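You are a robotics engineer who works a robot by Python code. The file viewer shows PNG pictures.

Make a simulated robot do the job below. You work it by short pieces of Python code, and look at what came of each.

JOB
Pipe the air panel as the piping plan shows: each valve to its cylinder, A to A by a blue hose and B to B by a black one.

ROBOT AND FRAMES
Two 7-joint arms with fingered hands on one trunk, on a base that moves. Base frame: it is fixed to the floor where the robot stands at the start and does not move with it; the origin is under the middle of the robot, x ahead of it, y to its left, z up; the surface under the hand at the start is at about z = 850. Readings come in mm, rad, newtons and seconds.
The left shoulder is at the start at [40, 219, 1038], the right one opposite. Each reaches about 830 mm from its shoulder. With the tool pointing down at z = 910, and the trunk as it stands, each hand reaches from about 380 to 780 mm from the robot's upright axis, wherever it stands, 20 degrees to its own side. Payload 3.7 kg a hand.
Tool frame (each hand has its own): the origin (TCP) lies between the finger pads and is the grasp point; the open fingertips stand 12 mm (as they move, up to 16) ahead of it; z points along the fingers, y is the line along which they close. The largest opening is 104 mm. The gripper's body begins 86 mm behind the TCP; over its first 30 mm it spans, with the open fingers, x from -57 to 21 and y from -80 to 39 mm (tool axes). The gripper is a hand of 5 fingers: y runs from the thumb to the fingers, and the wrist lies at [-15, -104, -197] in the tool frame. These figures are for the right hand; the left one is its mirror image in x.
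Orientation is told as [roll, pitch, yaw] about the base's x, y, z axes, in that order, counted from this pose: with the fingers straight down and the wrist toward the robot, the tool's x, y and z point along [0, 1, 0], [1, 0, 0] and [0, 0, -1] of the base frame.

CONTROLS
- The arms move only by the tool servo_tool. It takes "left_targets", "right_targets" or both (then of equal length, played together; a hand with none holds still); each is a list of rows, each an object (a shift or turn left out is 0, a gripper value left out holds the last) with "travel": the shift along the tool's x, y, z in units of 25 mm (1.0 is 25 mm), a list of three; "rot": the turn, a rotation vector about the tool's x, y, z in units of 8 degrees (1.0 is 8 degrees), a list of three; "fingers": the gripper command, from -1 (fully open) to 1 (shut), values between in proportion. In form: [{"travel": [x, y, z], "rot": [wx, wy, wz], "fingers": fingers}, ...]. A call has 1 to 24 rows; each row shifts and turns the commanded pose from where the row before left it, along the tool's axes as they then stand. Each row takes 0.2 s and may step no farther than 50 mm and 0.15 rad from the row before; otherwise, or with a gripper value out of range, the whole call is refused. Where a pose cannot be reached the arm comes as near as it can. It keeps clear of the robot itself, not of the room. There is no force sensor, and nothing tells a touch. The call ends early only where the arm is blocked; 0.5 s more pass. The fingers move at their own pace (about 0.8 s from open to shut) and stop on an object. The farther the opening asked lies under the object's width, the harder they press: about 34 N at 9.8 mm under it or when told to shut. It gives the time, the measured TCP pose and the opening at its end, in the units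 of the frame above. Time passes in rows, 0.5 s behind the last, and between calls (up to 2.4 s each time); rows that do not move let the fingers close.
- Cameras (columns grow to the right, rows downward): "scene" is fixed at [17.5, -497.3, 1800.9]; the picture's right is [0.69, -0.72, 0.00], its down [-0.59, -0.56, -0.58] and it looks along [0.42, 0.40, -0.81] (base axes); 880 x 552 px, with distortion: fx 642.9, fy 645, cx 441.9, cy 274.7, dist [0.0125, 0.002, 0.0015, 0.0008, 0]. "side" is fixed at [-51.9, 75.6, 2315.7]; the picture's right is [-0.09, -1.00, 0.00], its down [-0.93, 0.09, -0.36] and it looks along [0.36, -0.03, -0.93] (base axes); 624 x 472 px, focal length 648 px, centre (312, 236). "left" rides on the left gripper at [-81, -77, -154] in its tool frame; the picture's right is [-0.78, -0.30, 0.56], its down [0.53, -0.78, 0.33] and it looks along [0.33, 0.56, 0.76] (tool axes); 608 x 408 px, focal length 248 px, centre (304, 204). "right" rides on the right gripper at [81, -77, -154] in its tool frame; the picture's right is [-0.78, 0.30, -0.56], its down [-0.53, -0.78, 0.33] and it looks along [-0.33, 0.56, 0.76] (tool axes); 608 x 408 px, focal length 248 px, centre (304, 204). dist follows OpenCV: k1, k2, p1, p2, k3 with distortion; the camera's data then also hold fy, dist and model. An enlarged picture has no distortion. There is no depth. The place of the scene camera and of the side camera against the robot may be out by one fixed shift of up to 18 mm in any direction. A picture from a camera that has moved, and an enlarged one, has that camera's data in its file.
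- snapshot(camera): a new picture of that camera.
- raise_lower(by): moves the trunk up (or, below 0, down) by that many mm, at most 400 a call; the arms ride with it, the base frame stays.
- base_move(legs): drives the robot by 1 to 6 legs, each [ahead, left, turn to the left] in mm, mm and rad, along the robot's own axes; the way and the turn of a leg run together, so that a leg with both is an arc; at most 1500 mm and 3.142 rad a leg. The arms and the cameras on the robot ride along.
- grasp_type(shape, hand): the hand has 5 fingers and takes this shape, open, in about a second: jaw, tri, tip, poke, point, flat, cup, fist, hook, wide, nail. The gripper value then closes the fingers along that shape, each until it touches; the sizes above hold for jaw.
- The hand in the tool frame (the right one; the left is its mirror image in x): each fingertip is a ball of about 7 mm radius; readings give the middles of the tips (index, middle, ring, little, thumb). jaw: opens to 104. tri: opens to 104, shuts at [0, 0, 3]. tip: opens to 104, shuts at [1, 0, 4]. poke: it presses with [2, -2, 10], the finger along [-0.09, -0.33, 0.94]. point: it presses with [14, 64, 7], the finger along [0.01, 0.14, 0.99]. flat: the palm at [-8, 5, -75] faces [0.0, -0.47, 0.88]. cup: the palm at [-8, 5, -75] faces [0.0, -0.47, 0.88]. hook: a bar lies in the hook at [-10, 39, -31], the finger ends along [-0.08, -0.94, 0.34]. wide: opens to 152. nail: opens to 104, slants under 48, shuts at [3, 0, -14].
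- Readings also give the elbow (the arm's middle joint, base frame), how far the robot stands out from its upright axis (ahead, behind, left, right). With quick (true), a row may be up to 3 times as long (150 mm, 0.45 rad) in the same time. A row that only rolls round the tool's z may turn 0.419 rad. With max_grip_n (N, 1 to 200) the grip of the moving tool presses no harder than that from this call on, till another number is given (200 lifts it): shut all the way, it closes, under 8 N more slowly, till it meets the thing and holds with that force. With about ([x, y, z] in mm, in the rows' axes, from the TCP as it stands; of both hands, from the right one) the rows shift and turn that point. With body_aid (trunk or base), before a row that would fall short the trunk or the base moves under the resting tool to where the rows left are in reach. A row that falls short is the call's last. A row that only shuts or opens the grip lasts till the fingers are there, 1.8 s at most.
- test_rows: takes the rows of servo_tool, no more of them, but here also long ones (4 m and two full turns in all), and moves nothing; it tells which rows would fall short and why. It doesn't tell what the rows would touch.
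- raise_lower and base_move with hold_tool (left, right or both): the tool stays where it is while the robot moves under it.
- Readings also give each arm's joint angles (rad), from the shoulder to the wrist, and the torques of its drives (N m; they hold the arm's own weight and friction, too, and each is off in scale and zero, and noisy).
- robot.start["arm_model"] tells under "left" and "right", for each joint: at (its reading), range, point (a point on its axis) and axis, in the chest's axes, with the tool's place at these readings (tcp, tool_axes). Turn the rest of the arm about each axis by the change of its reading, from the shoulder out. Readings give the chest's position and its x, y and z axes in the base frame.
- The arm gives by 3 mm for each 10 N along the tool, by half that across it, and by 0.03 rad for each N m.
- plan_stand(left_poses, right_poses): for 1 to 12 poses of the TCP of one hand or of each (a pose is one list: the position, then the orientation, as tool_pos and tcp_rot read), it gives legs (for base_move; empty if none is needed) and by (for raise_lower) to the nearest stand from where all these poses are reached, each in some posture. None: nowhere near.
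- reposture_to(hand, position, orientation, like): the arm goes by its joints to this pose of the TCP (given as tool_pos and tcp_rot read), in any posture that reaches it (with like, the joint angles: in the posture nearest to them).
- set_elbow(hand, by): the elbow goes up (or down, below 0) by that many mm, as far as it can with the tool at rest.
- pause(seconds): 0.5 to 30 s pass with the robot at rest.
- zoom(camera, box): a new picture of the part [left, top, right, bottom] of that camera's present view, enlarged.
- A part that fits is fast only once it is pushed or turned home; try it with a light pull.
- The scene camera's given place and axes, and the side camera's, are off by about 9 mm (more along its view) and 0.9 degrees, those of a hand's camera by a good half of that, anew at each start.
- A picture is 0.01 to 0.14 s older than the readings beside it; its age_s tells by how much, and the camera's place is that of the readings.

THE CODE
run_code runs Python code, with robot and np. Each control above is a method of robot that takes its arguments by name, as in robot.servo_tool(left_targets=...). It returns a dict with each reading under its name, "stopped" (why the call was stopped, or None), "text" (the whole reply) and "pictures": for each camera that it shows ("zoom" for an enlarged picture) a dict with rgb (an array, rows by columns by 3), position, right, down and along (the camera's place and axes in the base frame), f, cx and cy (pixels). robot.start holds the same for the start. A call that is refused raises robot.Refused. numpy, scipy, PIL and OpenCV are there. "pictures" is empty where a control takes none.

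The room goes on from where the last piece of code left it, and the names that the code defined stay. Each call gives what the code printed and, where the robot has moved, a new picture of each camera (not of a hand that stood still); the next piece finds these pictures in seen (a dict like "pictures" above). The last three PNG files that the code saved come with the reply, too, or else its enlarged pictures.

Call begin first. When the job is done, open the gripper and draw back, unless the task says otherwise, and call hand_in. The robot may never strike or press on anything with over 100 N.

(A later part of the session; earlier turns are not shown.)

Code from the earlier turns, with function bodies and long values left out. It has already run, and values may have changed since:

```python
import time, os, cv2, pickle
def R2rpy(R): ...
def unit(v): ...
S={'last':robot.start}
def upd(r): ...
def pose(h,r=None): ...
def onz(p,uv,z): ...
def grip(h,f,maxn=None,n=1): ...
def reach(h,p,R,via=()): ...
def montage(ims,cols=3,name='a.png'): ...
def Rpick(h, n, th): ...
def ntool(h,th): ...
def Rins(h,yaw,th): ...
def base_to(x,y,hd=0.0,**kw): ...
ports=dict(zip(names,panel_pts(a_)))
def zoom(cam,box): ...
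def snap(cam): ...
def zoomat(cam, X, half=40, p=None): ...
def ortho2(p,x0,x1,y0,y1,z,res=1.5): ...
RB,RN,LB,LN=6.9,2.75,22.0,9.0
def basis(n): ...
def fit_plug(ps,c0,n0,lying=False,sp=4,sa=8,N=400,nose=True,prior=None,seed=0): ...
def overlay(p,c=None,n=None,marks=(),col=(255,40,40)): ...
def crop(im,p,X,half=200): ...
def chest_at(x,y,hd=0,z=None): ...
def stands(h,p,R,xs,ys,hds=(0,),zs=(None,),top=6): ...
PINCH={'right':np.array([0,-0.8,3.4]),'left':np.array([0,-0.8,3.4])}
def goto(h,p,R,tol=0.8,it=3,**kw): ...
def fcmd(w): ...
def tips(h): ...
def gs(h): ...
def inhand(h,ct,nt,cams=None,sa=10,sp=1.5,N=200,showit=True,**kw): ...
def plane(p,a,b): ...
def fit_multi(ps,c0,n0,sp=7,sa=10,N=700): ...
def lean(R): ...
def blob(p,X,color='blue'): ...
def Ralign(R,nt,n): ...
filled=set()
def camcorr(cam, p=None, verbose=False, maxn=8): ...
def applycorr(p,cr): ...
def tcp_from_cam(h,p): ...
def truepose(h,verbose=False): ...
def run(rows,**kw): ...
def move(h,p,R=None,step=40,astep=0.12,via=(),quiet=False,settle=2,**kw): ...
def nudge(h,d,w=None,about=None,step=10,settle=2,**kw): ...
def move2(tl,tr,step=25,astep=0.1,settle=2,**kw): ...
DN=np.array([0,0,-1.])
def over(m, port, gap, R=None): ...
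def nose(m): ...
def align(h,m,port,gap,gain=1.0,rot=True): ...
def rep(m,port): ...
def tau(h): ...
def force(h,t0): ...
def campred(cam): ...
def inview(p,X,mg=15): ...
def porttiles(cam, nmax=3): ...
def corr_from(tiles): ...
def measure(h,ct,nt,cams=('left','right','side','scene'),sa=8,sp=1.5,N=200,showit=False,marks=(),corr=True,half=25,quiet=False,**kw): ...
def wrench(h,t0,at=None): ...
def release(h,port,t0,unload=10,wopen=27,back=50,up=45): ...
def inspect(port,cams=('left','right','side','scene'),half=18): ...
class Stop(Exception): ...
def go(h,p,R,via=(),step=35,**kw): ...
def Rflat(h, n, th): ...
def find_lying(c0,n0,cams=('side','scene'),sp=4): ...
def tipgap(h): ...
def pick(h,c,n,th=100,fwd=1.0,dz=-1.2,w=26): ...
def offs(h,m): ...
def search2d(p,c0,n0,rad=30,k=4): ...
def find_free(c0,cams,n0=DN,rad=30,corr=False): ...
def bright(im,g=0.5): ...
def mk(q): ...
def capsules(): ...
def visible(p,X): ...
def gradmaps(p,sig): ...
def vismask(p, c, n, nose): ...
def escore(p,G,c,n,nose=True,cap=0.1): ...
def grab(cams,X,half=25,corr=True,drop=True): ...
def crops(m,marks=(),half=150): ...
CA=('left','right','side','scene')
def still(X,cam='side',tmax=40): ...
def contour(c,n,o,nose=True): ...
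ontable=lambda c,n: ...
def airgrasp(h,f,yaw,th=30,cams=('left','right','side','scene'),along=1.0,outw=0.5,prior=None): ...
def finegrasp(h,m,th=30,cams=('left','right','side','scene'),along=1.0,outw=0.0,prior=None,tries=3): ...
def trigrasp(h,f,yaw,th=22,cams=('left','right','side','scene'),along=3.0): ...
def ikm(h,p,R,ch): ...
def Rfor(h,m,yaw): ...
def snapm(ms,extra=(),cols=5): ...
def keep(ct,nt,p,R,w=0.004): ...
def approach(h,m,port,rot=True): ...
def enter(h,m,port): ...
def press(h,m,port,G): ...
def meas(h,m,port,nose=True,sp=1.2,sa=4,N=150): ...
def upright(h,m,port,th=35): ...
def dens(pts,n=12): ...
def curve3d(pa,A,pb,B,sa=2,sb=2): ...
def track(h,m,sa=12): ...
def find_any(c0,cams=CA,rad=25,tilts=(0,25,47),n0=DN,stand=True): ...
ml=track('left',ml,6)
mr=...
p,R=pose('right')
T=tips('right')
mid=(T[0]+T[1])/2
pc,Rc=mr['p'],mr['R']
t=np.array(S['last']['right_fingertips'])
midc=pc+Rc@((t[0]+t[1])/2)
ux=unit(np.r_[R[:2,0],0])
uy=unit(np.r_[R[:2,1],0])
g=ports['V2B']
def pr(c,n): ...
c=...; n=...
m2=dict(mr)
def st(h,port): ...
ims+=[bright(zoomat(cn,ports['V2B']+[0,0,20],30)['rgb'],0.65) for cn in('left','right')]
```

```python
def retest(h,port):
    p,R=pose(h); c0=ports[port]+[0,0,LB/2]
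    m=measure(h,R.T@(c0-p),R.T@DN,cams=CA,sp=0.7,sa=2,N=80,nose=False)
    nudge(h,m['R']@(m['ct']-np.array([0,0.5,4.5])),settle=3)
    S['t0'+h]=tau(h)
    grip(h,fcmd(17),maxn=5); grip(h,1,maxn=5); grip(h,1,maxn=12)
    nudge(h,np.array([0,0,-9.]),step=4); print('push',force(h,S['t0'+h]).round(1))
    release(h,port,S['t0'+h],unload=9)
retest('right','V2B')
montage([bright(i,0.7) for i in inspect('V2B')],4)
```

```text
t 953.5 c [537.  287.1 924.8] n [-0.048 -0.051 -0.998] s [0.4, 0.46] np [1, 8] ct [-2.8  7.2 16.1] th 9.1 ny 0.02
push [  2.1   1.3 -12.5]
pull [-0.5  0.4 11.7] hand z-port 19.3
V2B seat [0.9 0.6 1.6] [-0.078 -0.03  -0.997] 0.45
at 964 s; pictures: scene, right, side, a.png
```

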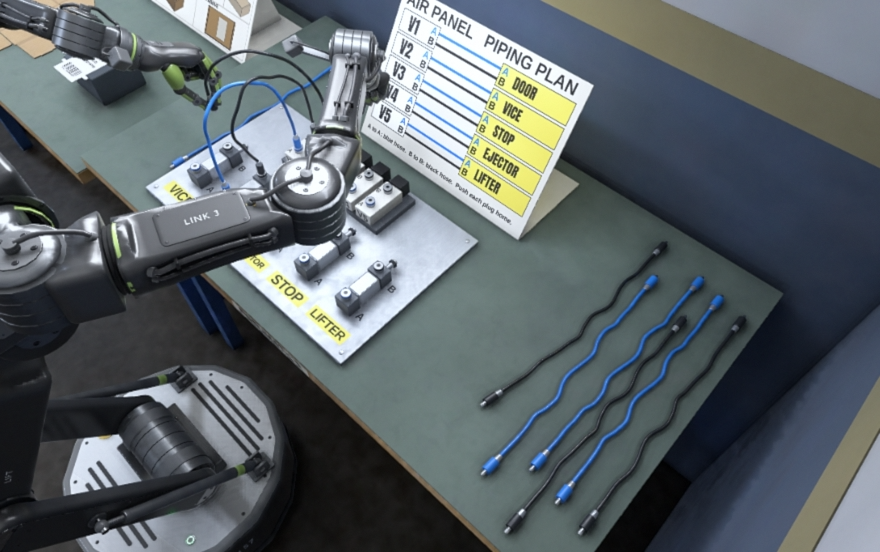

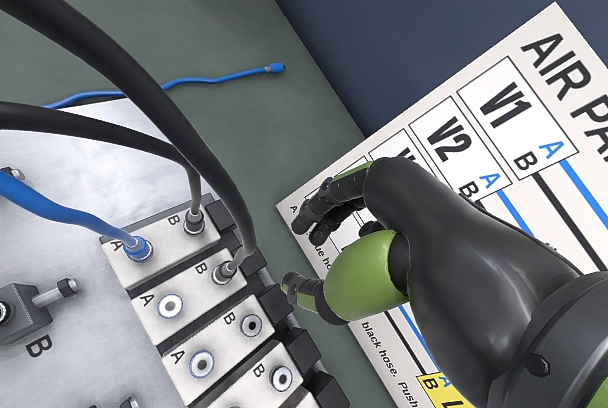

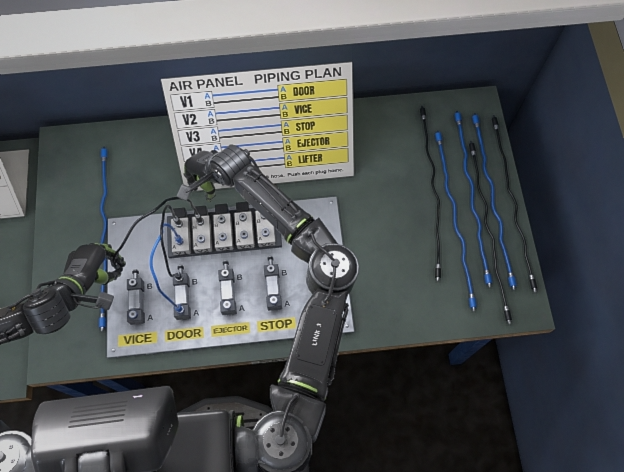

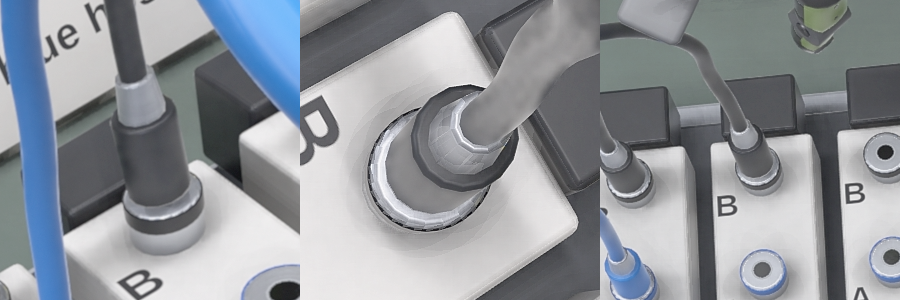

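```python
ims=[]
for pt in('V2B','V1B','V1A'):
    c0=ports[pt]+[0,0,LB/2]; ps=grab(CA,c0,18)
    c,n,s=fit_plug(ps,c0,DN,sp=1,sa=3,N=100,nose=False); print(pt,(c-c0).round(1),n,round(s,2),[(p['cam'] if 'cam' in p else '',p.get('np')) for p in ps])
    q=ps[0]; ims.append(cv2.resize(crop(bright(overlay(q,c0,DN,()),0.7),q,c0,110),(600,600)))
montage(ims,3)
```

```text
V2B [0.9 0.6 1.6] [-0.078 -0.029 -0.997] 0.46 [('left', 8), ('right', 1), ('side', None)]
V1B [-0.4  0.7  0. ] [ 0.007 -0.046 -0.999] 0.45 [('left', 8), ('right', 1), ('side', None)]
V1A [-0.6 -0.4 -0. ] [ 0.025  0.001 -1.   ] 0.42 [('left', 8), ('right', 1), ('side', None)]
at 964 s; pictures: a.png
```

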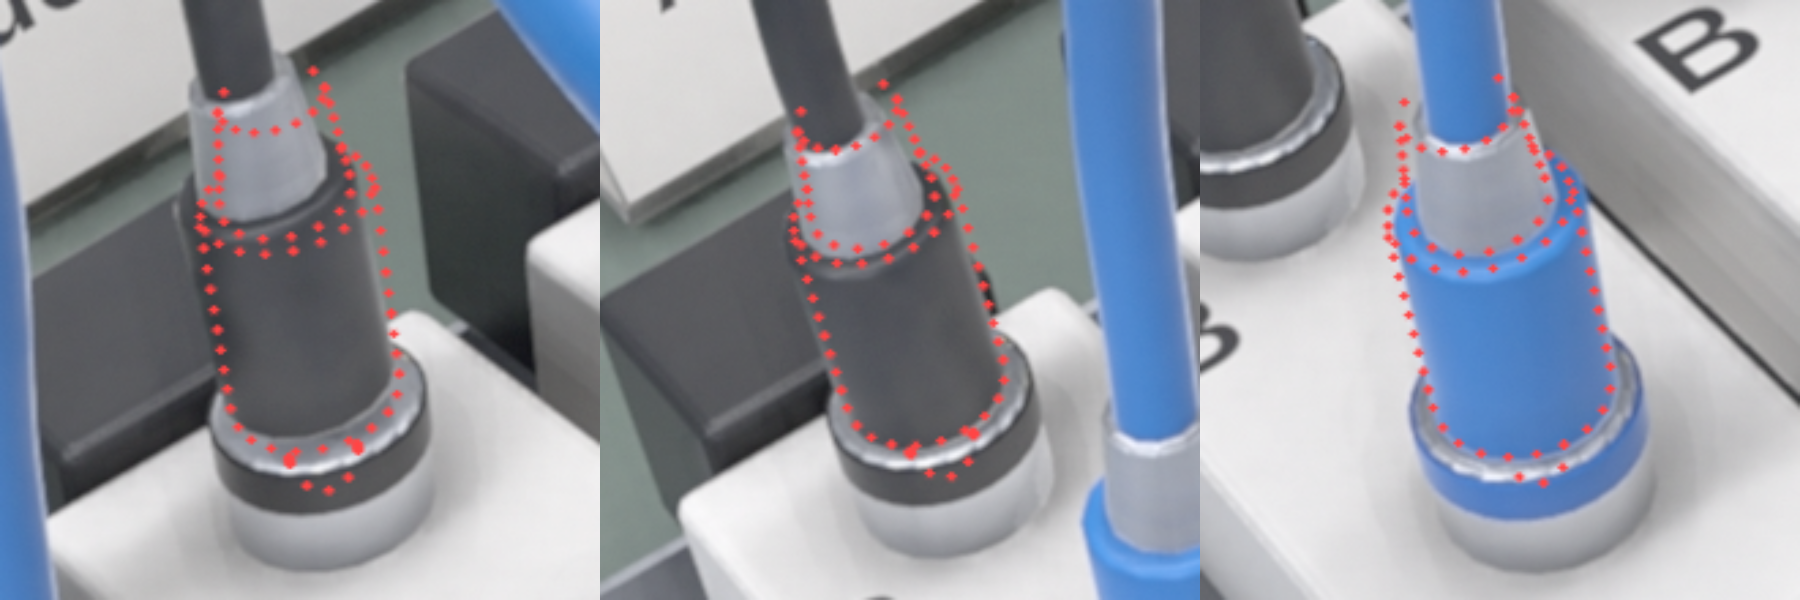

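```python
p,R=pose('right'); c0=ports['V2B']+[0.9,0.6,LB/2+1.6]
pp=c0-R@np.array([0,0.5,6.])
go('right',pp,R,via=[(pp+lean(R)*18+[0,0,8],R)],step=12)
m=measure('right',np.array([0,0.5,6.]),R.T@DN,cams=CA,sp=1,sa=3,N=100,nose=False)
nudge('right',m['R']@(m['ct']-np.array([0,0.5,6])),settle=3); S['t0right']=tau('right')
grip('right',fcmd(17),maxn=5); grip('right',1,maxn=5); grip('right',1,maxn=12); grip('right',1,maxn=18)
m=meas('right',m,'V2B',nose=False); print(force('right',S['t0right']).round(1),m['n'])
for d in(7,6,4):
    nudge('right',np.array([-1.0,-0.4,-d]),step=3); m=meas('right',m,'V2B',nose=False); print(force('right',S['t0right']).round(1),m['n'],S['last']['right_grip_width'])
c0=ports['V2B']+[0,0,LB/2]; q=m['ps'][1]
montage([cv2.resize(crop(bright(overlay(q,c0,DN,()),0.7),q,c0,110),(600,600))]+crops(m),3)
```

```text
t 966.0 c [537.3 286.6 924.3] n [-0.055 -0.036 -0.998] s [0.42, 0.39] np [1, 8] ct [ 1.3 -1.4  5.2] th 8.2 ny 0.02
 nose [-0.6  0.1 -7.1] tilt 6.9 th 7 ct [1.4 2.7 5.6] s [0.35, 0.35] hz 18.3
[ 2.   1.6 -0.7] [-0.112 -0.045 -0.993]
 nose [-0.9  0.  -7.2] tilt 9.0 th 8 ct [1.9 3.5 5.5] s [0.36, 0.37] hz 18.0
[ 1.1  2.7 -7.8] [-0.135 -0.08  -0.988] 2.4
 nose [-0.9 -0.2 -8.5] tilt 8.7 th 7 ct [1.  3.7 4.4] s [0.35, 0.37] hz 15.7
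[  4.8   5.2 -15.7] [-0.138 -0.061 -0.989] 1.9
 nose [-0.8 -0.2 -8.5] tilt 7.9 th 8 ct [0.9 3.9 4. ] s [0.33, 0.34] hz 15.5
[  4.2   4.1 -20.2] [-0.119 -0.069 -0.99 ] 2.0
at 975 s; pictures: scene, right, side, a.png
```

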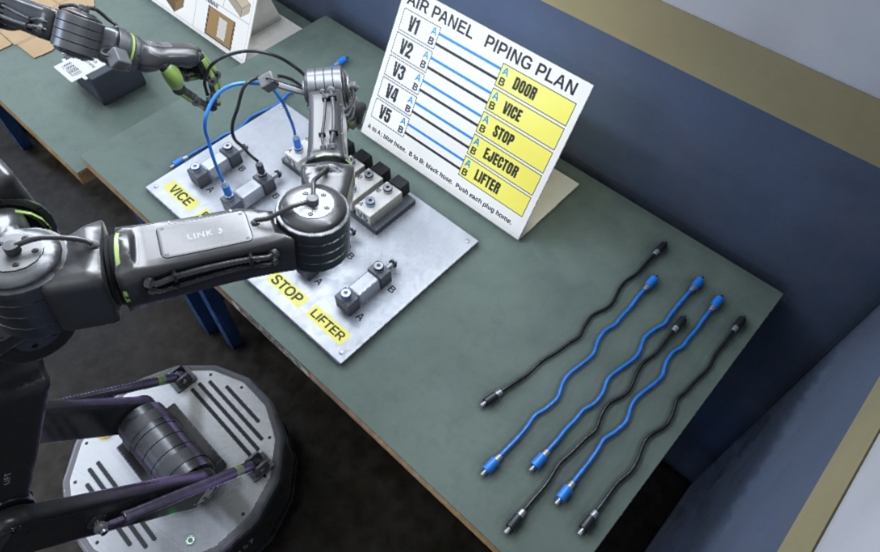

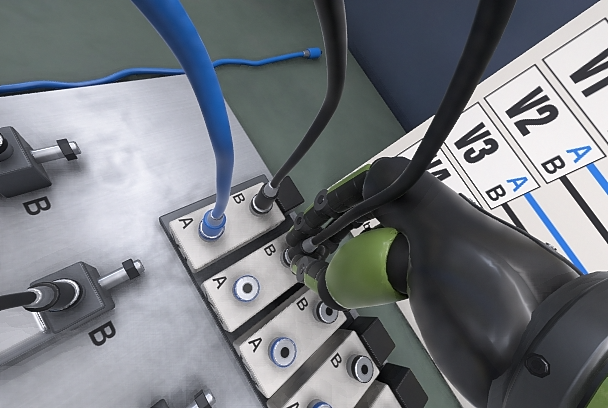

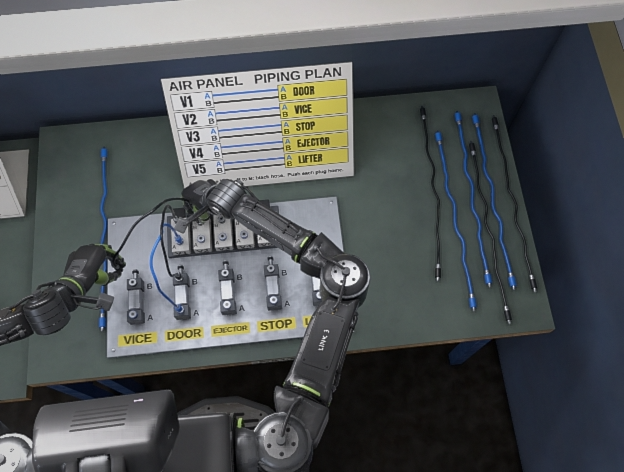

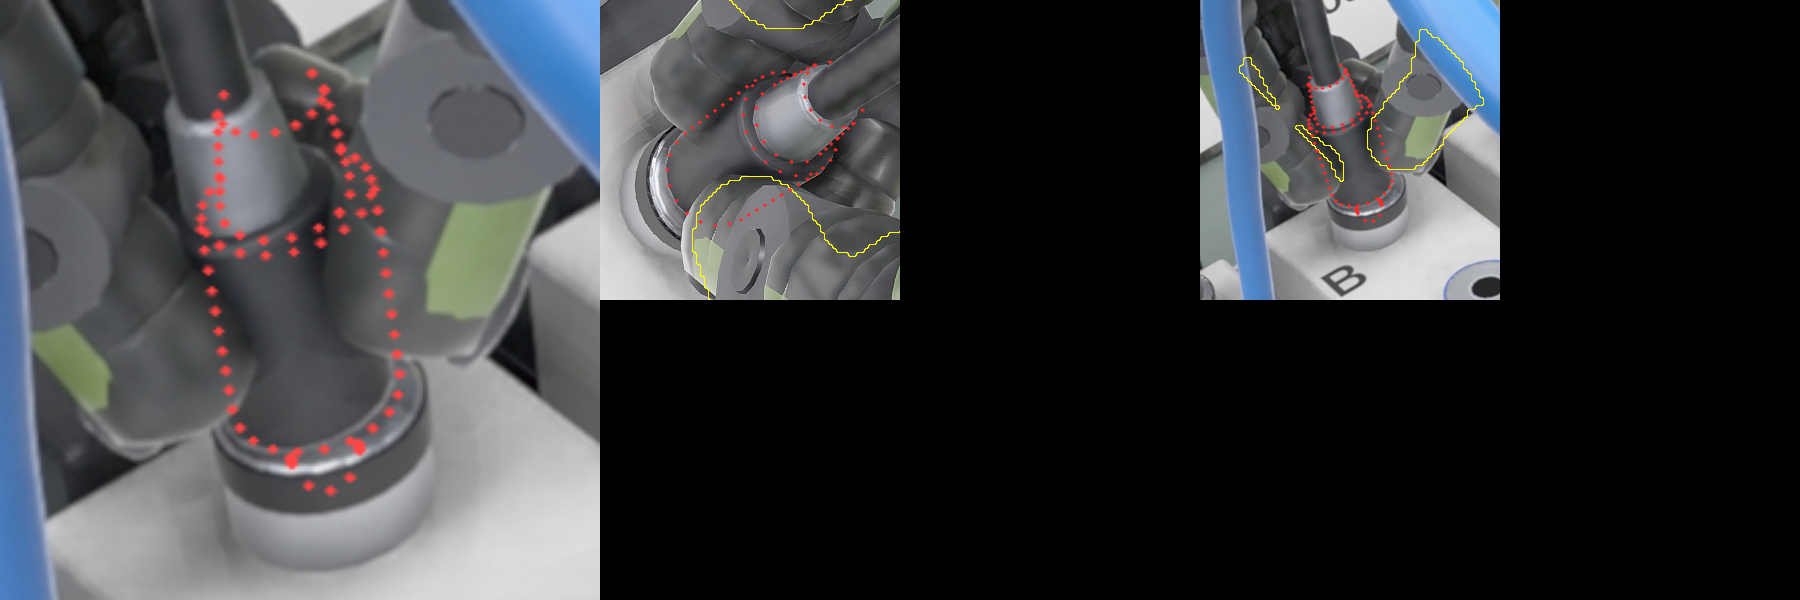

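```python
for k in range(2):
    nudge('right',np.r_[np.clip(m['n'][:2]*25,-3.5,3.5),0.],step=2); m=meas('right',m,'V2B',nose=False); print(force('right',S['t0right']).round(1),m['n'],S['last']['right_grip_width'])
nudge('right',np.array([0,0,13.]),step=4); m=meas('right',m,'V2B',nose=False); print(force('right',S['t0right']).round(1),m['n'])
grip('right',fcmd(27))
p,R=pose('right'); L=lean(R); move('right',p+L*50+[0,0,45],R,step=15,via=[(p+L*18+[0,0,8],R)],quiet=True)
def seatpic(pt,cams=CA,k=0):
    c0=ports[pt]+[0,0,LB/2]; ps=grab(cams,c0,18)
    c,n,s=fit_plug(ps,c0,DN,sp=1,sa=3,N=100,nose=False); print(pt,'seat',(c-c0).round(1),n,round(s,2),[(p['cam'],p.get('np')) for p in ps])
    return [cv2.resize(crop(bright(overlay(q,c0,DN,()),0.7),q,c0,130),(450,450)) for q in ps]
montage(seatpic('V2B'),4)
```

```text
nose [-0.9  0.3 -8.7] tilt 5.3 th 8 ct [1.3 4.8 3.6] s [0.32, 0.36] hz 15.0
[  2.3   1.8 -20.4] [-0.083 -0.041 -0.996] 1.6
 nose [-1.1 -0.4 -9.2] tilt 3.5 th 9 ct [0.9 5.9 2.8] s [0.34, 0.35] hz 13.8
[ -0.3   0.4 -16.4] [-0.043 -0.044 -0.998] 2.1
 nose [-0.5  0.3 -9. ] tilt 1.4 th 9 ct [2.2 7.5 4. ] s [0.32, 0.35] hz 15.3
[-4.  -0.6  1.3] [ 0.001 -0.024 -1.   ]
V2B seat [-0.2  1.1  0.3] [-0.019 -0.064 -0.998] 0.47 [('left', 8), ('right', 1), ('side', None)]
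at 982 s; pictures: scene, right, side, a.png
```

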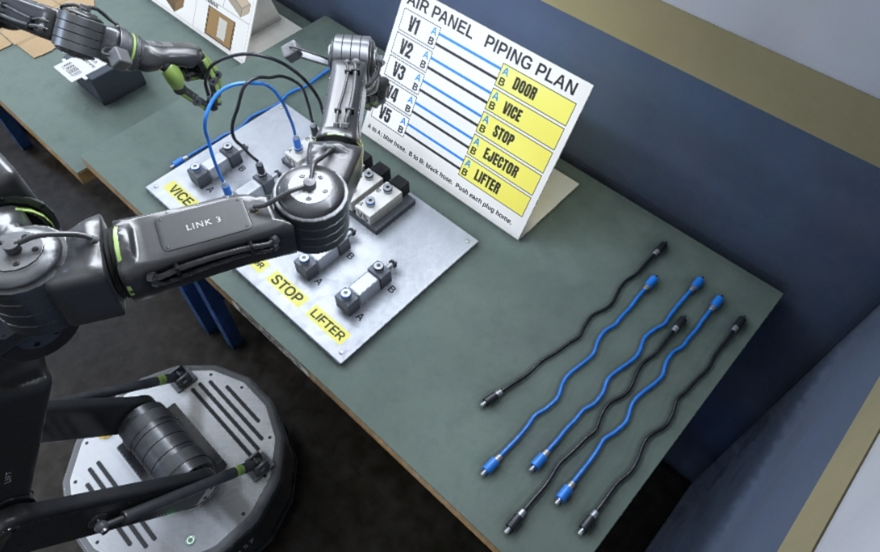

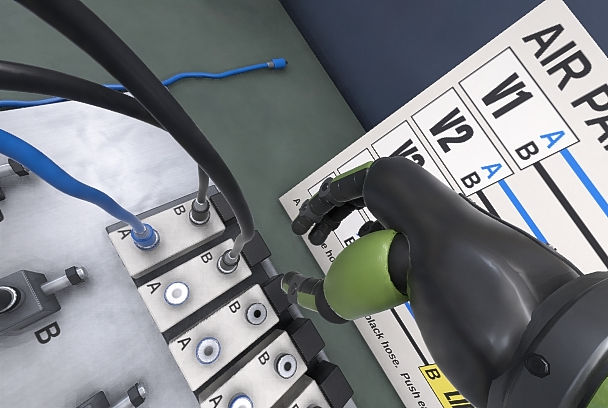

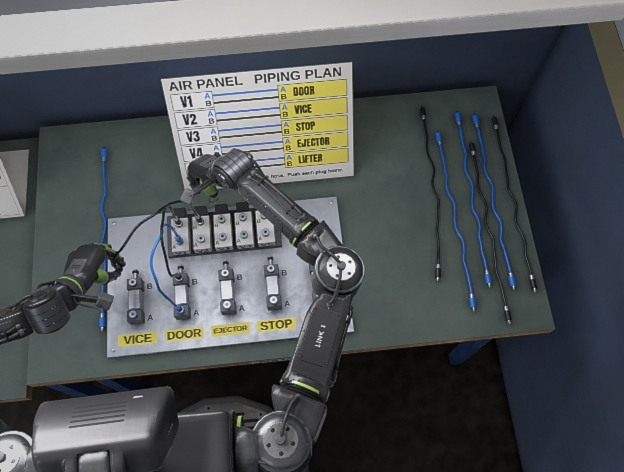

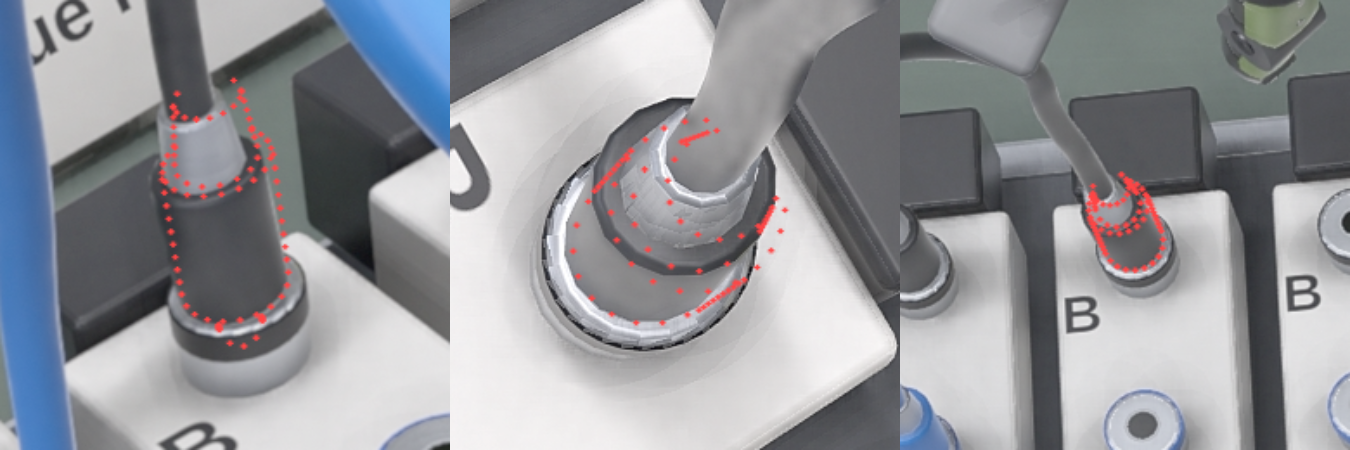

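```python
p,R=pose('right'); Ro=Rins('right',45,35)
go('right',np.array([440,235,990.]),Ro,via=[(np.array([540,215,1000.]),R)],step=20)
ml=measure('left',ml['ct'],ml['nt'],cams=CA,sp=1.5,sa=5,N=300)
RLi=Rfor('left',ml,-5); go('left',ports['VICEB']+[0,0,45]-RLi@ml['ct'],RLi,step=12)
ml=measure('left',ml['ct'],ml['nt'],cams=CA,sp=1.5,sa=5,N=300); gs('left')
snapm([ml])
```

```text
t 984.2 c [ 404.6  448.  1001.4] n [ 0.018 -0.038 -0.999] s [0.38, 0.23, 0.35, 0.27] np [6, 1] ct [1.3 1.5 7.6] th 12.8 ny -0.16
t 986.2 c [404.3 442.8 951.3] n [ 0.013 -0.031 -0.999] s [0.32, 0.34, 0.31, 0.29] np [6, 1] ct [1.  1.5 7.4] th 11.3 ny -0.15
w 2.6 tips [-9.4, 7.8, 4.7] [0.5, -9.9, 2.4] pos [400.1, 445.0, 957.3]
at 986 s; pictures: scene, right, left, side, a.png
```

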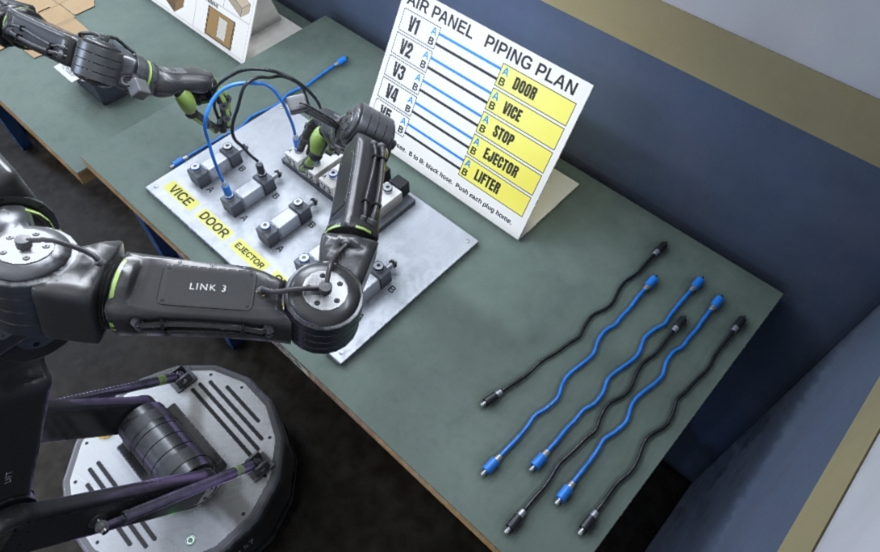

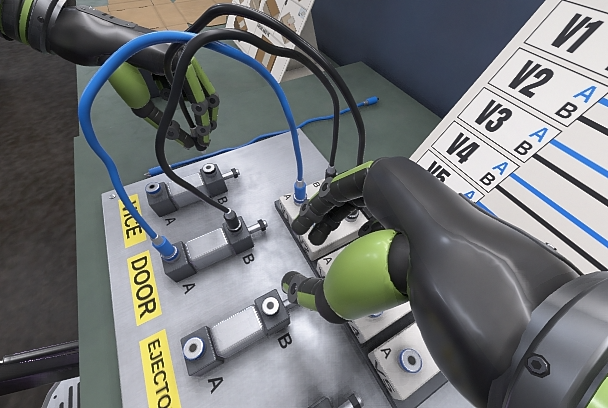

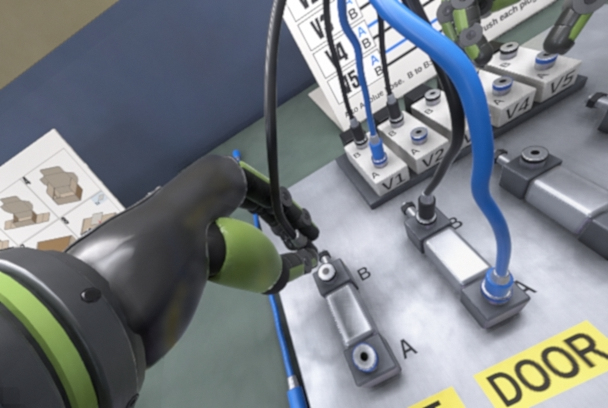

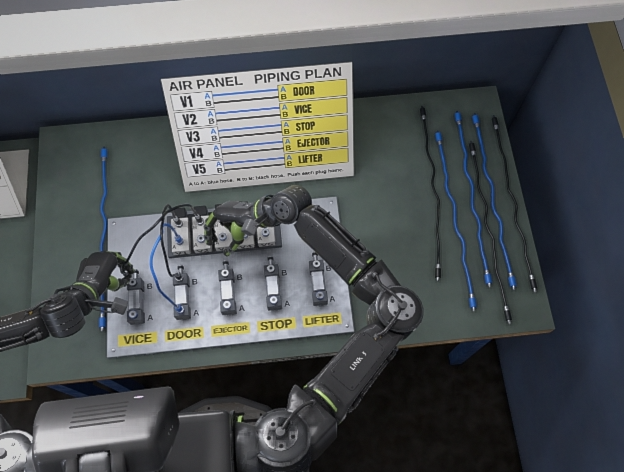

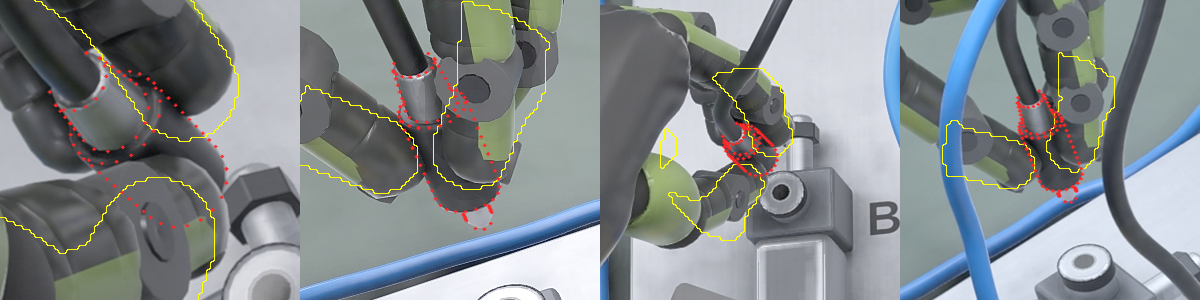

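```python
def press(h,m,port,G=15):
    t0=S['t0'+h]; grip(h,1,maxn=G)
    for d in(6,5,4,3,3,2):
        lat=np.clip((m['n'][:2]*18)*0.8,-2,2)
        nudge(h,np.array([lat[0],lat[1],-d]),step=3); m=meas(h,m,port,nose=False); F=force(h,t0); print('  F',F.round(1),'w',S['last'][h+'_grip_width'])
        if m['e'][2]<-8.0 and F[2]<-16: break
        if F[2]<-21: break
    m['F']=F; S['m']=m
    if m['e'][2]>-7.6: snapm([m]); raise Stop('not home')
    return m
def release(h,m,port,wopen=27,back=50,up=45,L=None):
    t0=S['t0'+h]; F=force(h,t0)
    nudge(h,np.array([-0.25*F[0],-0.25*F[1],-F[2]*0.7+3.0]),step=5); f=force(h,t0); print('light pull',f.round(1))
    nudge(h,np.array([0,0,-9.]),step=4); f=force(h,t0); print('push',f.round(1))
    nudge(h,np.array([0,0,max(0,-f[2]*0.7-1)]),step=5,settle=0)
    grip(h,fcmd(wopen)); filled.add(port)
    p,R=pose(h); L=lean(R) if L is None else unit(np.array(L,float))
    move(h,p+L*back+[0,0,up],R,step=15,via=[(p+L*18+[0,0,8],R)],quiet=True)
ml=approach('left',ml,'VICEB'); ml=enter('left',ml,'VICEB'); ml=press('left',ml,'VICEB'); snapm([ml])
```

```text
nose [-0.8  1.7  7.5] tilt 1.4 th 13 ct [1.1 1.5 7.5] s [0.33, 0.35, 0.33, 0.35] hz 34.7
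 nose [ 0.  -0.4  2.3] tilt 1.0 th 12 ct [0.9 1.5 7.4] s [0.34, 0.37, 0.29, 0.34] hz 29.5
 nose [-0.1  0.2 -2.2] tilt 2.1 th 11 ct [1.6 1.9 7.1] s [0.34, 0.3, 0.31, 0.34] hz 24.7
  F [ 1.8 -0.3 -3.9]
 nose [-0.1  0.2 -4.1] tilt 0.6 th 11 ct [1.5 2.1 6.7] s [0.34, 0.31, 0.29, 0.31] hz 22.3
  F [ 0.6 -1.8 -8.4] w 2.9
 nose [ 0.  -0.3 -7.7] tilt 1.2 th 10 ct [1.2 2.3 6.2] s [0.34, 0.31, 0.34, 0.3] hz 18.2
  F [ 0.3 -1.  -8.2] w 3.0
 nose [-0.1 -0.9 -8.9] tilt 2.1 th 9 ct [1.  2.3 5.8] s [0.3, 0.31, 0.29, 0.3] hz 16.5
  F [  2.3  -1.1 -11.1] w 3.0
 nose [ 0.  -0.9 -9.1] tilt 1.9 th 9 ct [0.9 2.5 5.3] s [0.31, 0.29, 0.3, 0.31] hz 15.8
  F [  3.1  -3.  -14.9] w 4.0
 nose [ 0.3 -0.8 -9.1] tilt 1.4 th 10 ct [0.8 2.9 4.7] s [0.33, 0.26, 0.32, 0.28] hz 15.1
  F [  3.6  -3.6 -17.6] w 4.4
at 995 s; pictures: scene, left, side, a.png
```

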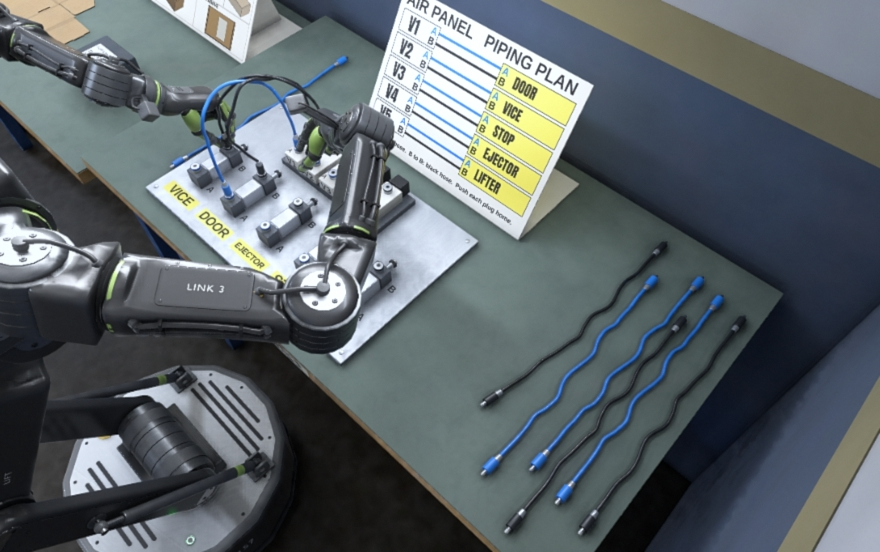

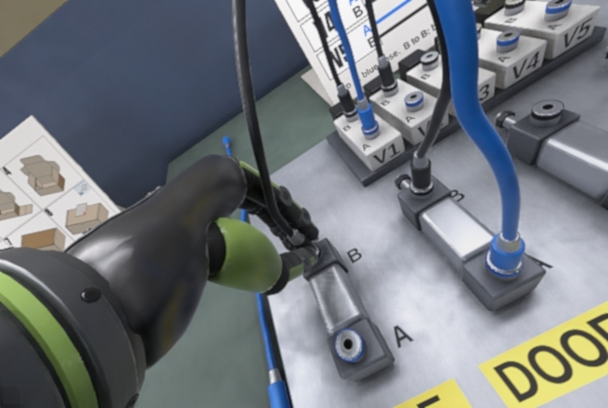

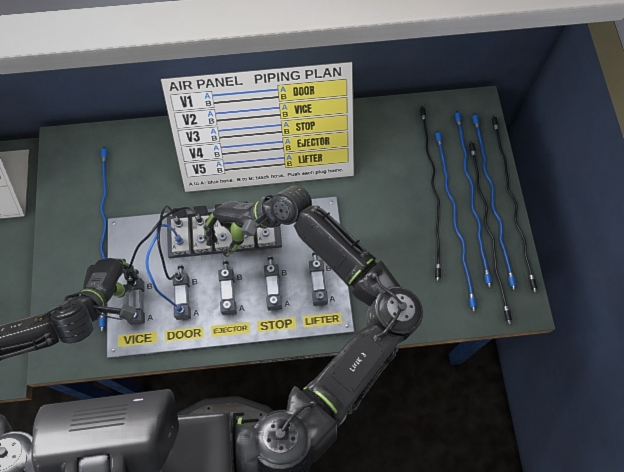

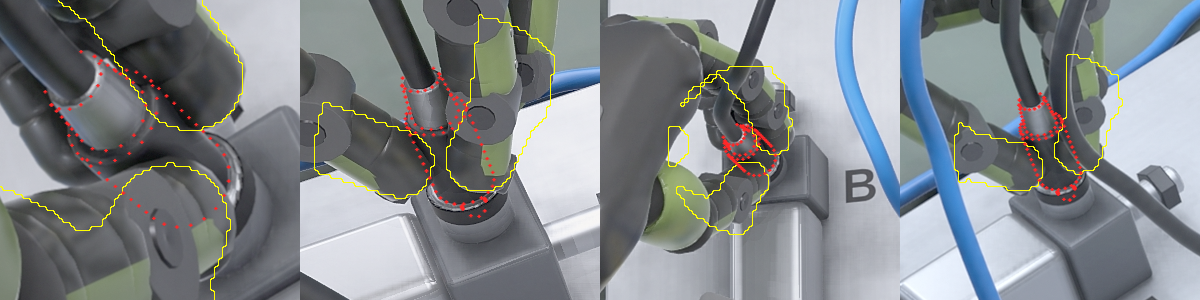

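```python
release('left',ml,'VICEB')
montage(seatpic('VICEB'),4)
```

```text
light pull [-1.3  0.5  4.6]
push [ 1.3 -2.4 -8.1]
VICEB seat [-0.9  0.2  0. ] [ 0.032 -0.021 -0.999] 0.47 [('left', 7), ('right', 1), ('side', None), ('scene', None)]
at 1001 s; pictures: scene, left, side, a.png
```

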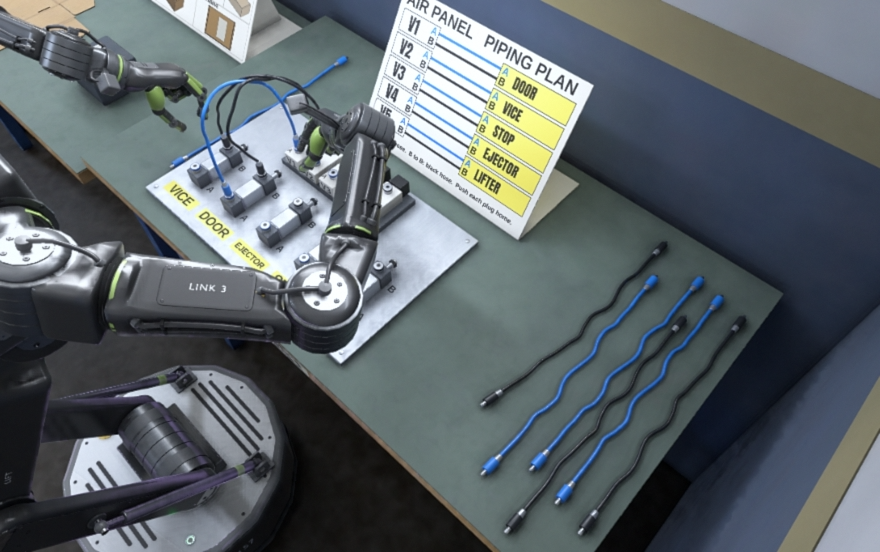

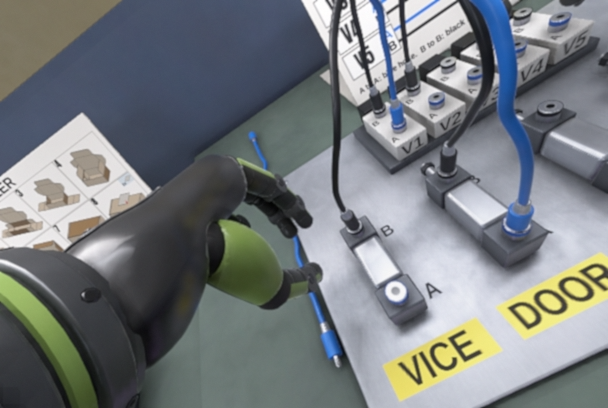

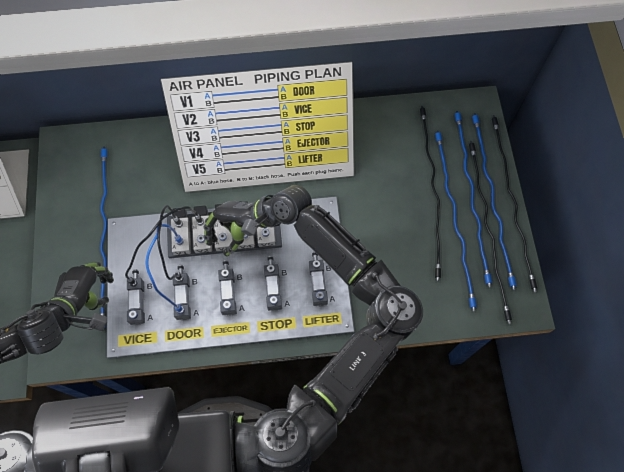

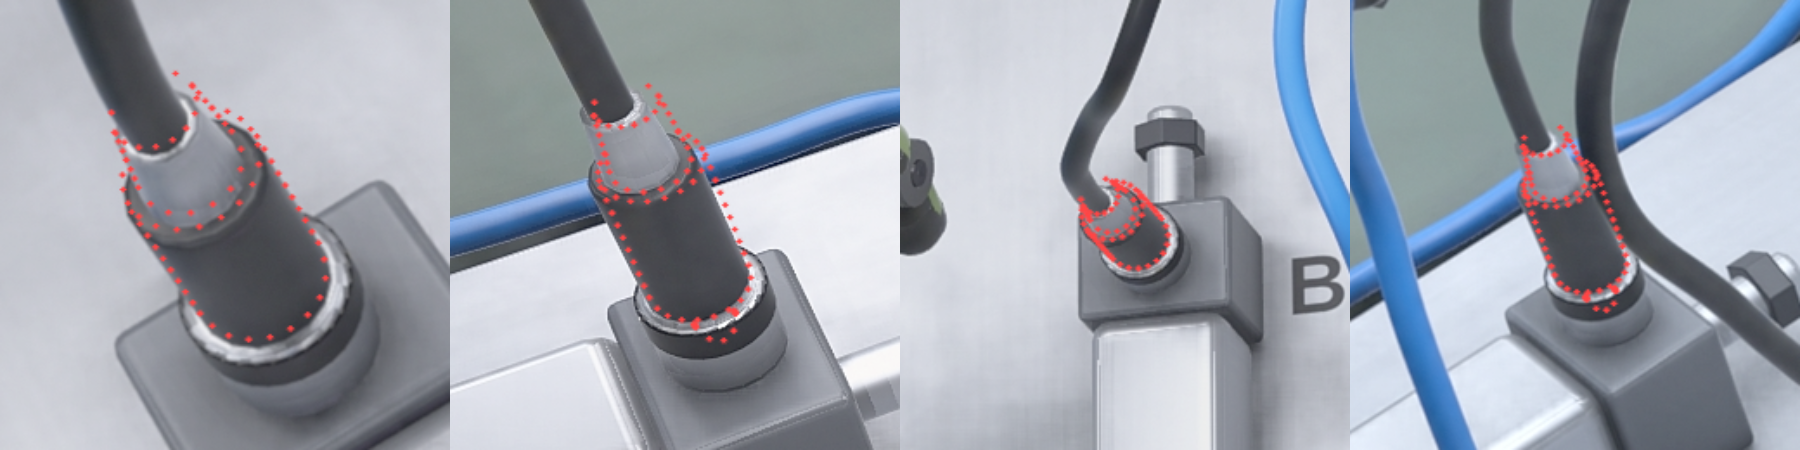

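```python
p,R=pose('right'); go('right',np.array([400,150,1060.]),Rins('right',0,20),via=[(p+[-10,-50,40],R)])
p,R=pose('left'); go('left',np.array([380,580,1100.]),Rins('left',-30,20),via=[(p+[0,50,30],R)])
a=snap('scene'); b=snap('side'); l=snap('left')
print('leg foot',onz(a,(235,345),0))
c,n,ps=find_lying(np.array([768,532,857.]),np.array([1.,0,0])); print(c,n); cL,nL=c,n
for th in(45,60,80):
    print(th); stands('left',c,Rpick('left',n,th),[-40,0,40],[250,330,400],hds=(0,0.25),top=3)
montage([cv2.resize(l['rgb'],(1216,816)),ortho2(b,150,950,480,860,850,res=1.0)],2)
```

```text
leg foot [286.898 648.101   0.   ]
[([764.9, 531.1], 0.4), ([764.9, 531.2], 0.34)]
[764.88  531.159 857.   ] [1.   0.01 0.  ]
45
(0.65, 40, 400, 0, None, array([ 0.985,  0.245, -0.67 ,  0.722,  1.368, -0.795, -1.92 ]), array([ 347.016,  685.384, 1030.054]))
(0.62, 40, 330, 0, None, array([ 0.98 ,  0.306, -0.514,  0.653,  1.393, -0.908, -2.093]), array([ 342.781,  636.674, 1033.088]))
(0.33, 40, 250, 0, None, array([ 1.08 ,  0.326, -0.281,  0.365,  1.35 , -1.042, -2.38 ]), array([ 355.015,  567.016, 1063.261]))
60
80
at 1007 s; pictures: scene, right, left, side
```

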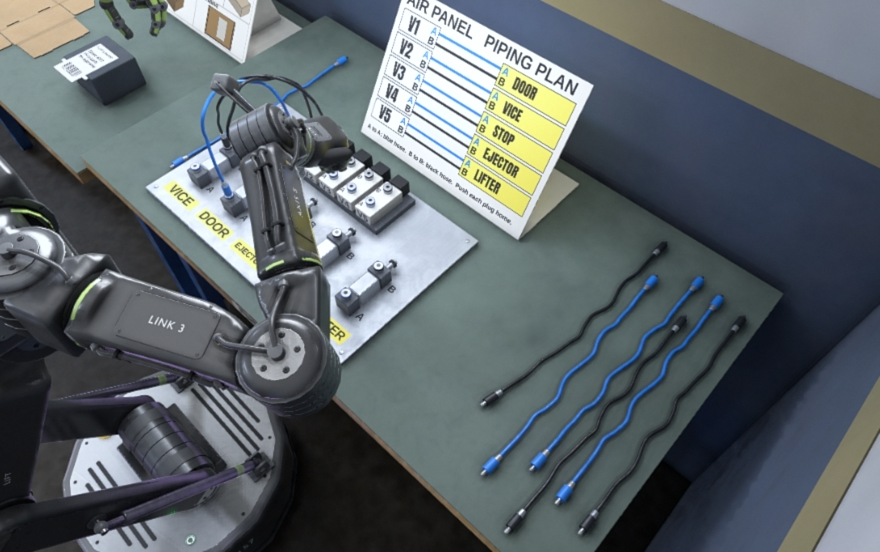

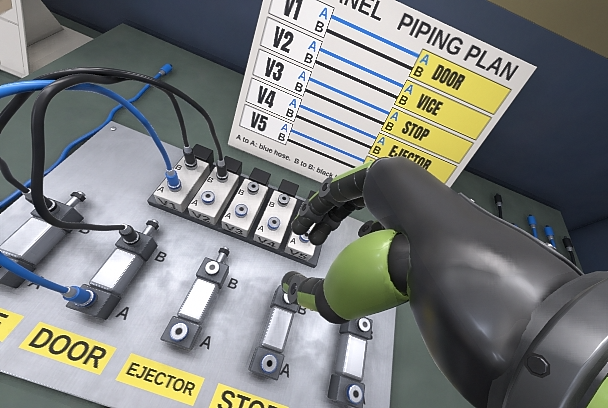

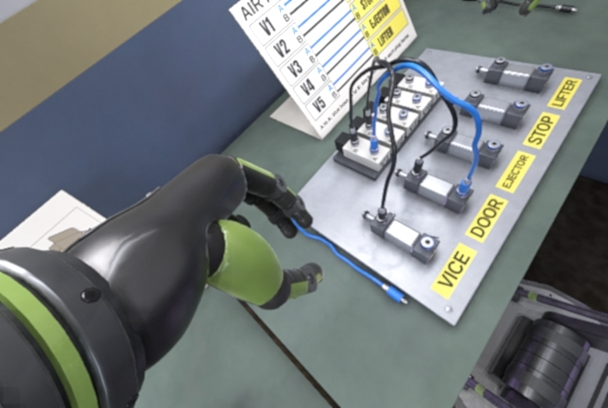

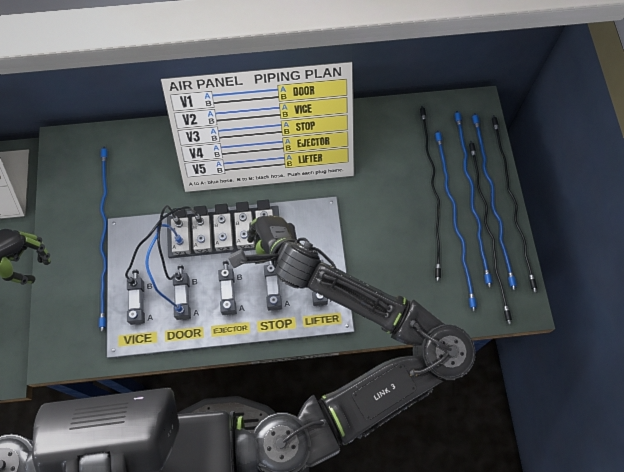

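```python
upd(robot.grasp_type(shape='tip',hand='left')); grip('left',fcmd(26),maxn=25)
Rp=Rpick('left',nL,47)
go('left',np.array([600,570,1010.]),Rp,via=[(np.array([480,600,1090.]),Rins('left',-55,10))])
go('right',np.array([350,60,1060.]),Rins('right',0,20))
r=base_to(45,345); print(r['stopped'],r['stands out'])
print(reach('left',cL+[0,0,3],Rp,via=[(cL+[0,0,60],Rp)])); print(S['last']['left_elbow'])
```

```text
base [46.5, 341.1, -0.002]
None [651.0, 325.0, 530.0, 603.0]
(True, 'every row is in reach\nleft fingertips at the last pose, as now bent (base frame): [[768.0, 512.0, 857.0], [740.0, 535.0, 900.0], [745.0, 539.0, 918.0], [749.0, 540.0, 930.0], [767.0, 553.0, 858.0]]')
[288.2, 797.2, 1126.1]
at 1016 s; pictures: scene, right, left, side
```

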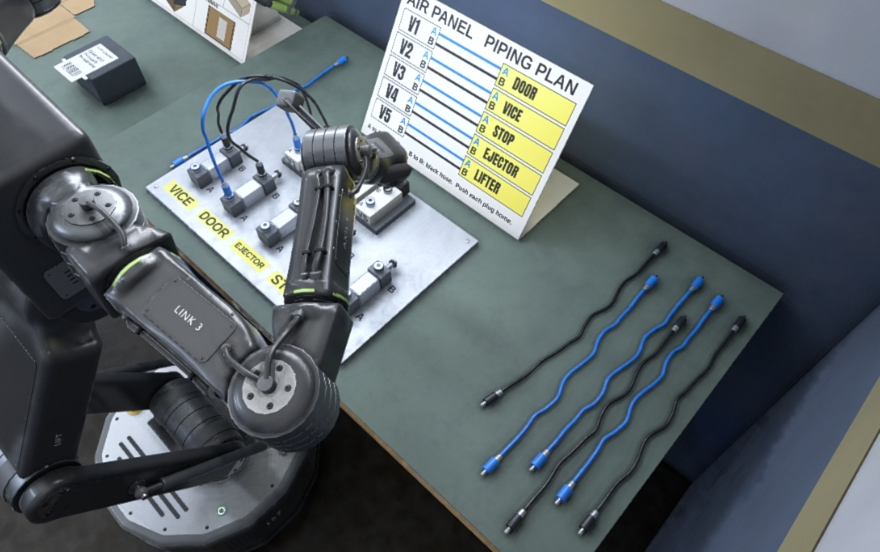

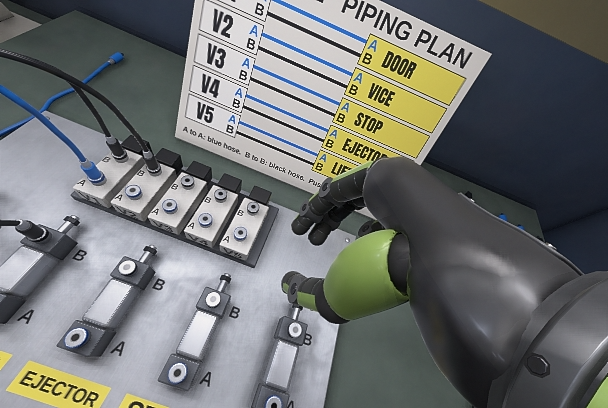

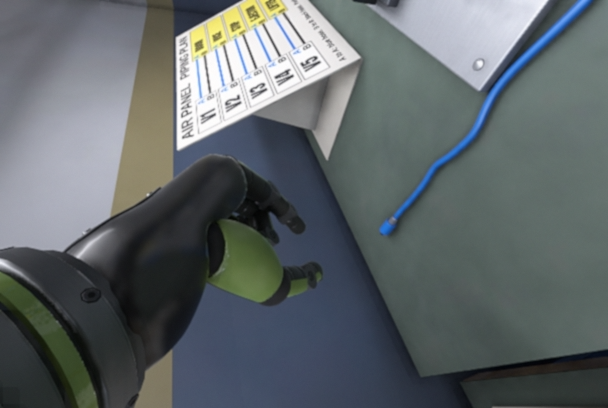

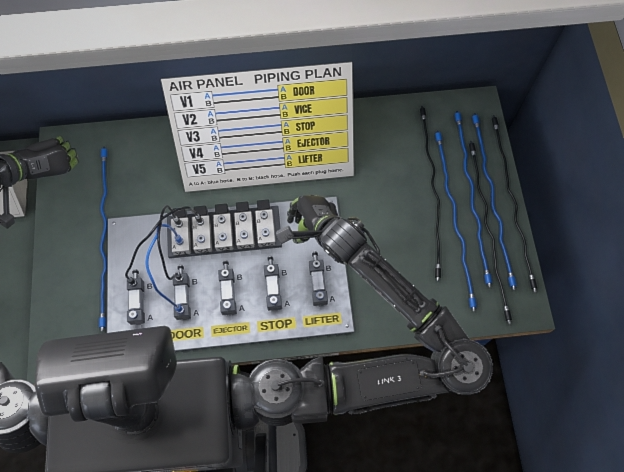

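```python
go('left',cL+[0,0,70],Rp,step=25)
pick('left',cL,nL,47)
ml=measure('left',PINCH['left'],ntool('left',47),cams=('left','side','scene'),corr=False,sp=2,sa=8,N=300); offs('left',ml)
snapm([ml])
```

```text
[([765.1, 529.6], 0.44)]
goto left err [0.501 0.158 0.587] [-0.115  0.028  0.11 ]
w 23.9 tips [0.1, 20.0, 3.2] [0.7, -21.0, 2.5] pos [764.2, 531.4, 861.4]
w 7.6 tips [0.1, 13.6, 5.0] [-0.2, -12.6, 2.5] pos [762.8, 529.2, 861.6]
w 6.5 tips [-0.6, 12.4, 4.1] [0.2, -9.2, 1.8] pos [762.8, 529.7, 860.9]
w 6.2 tips [0.5, 12.7, 4.1] [-0.1, -10.2, 3.0] pos [763.6, 531.8, 883.3]
t 1024.1 c [763.2 529.8 879.6] n [0.999 0.019 0.039] s [0.39, 0.18] np [0, 0] ct [-2.3  1.2  3.5] th 49.2 ny -0.01
   plug vs pinch: along -2.0 outward 1.6 gap 22.9 w 6.2
at 1024 s; pictures: scene, left, side, a.png
```

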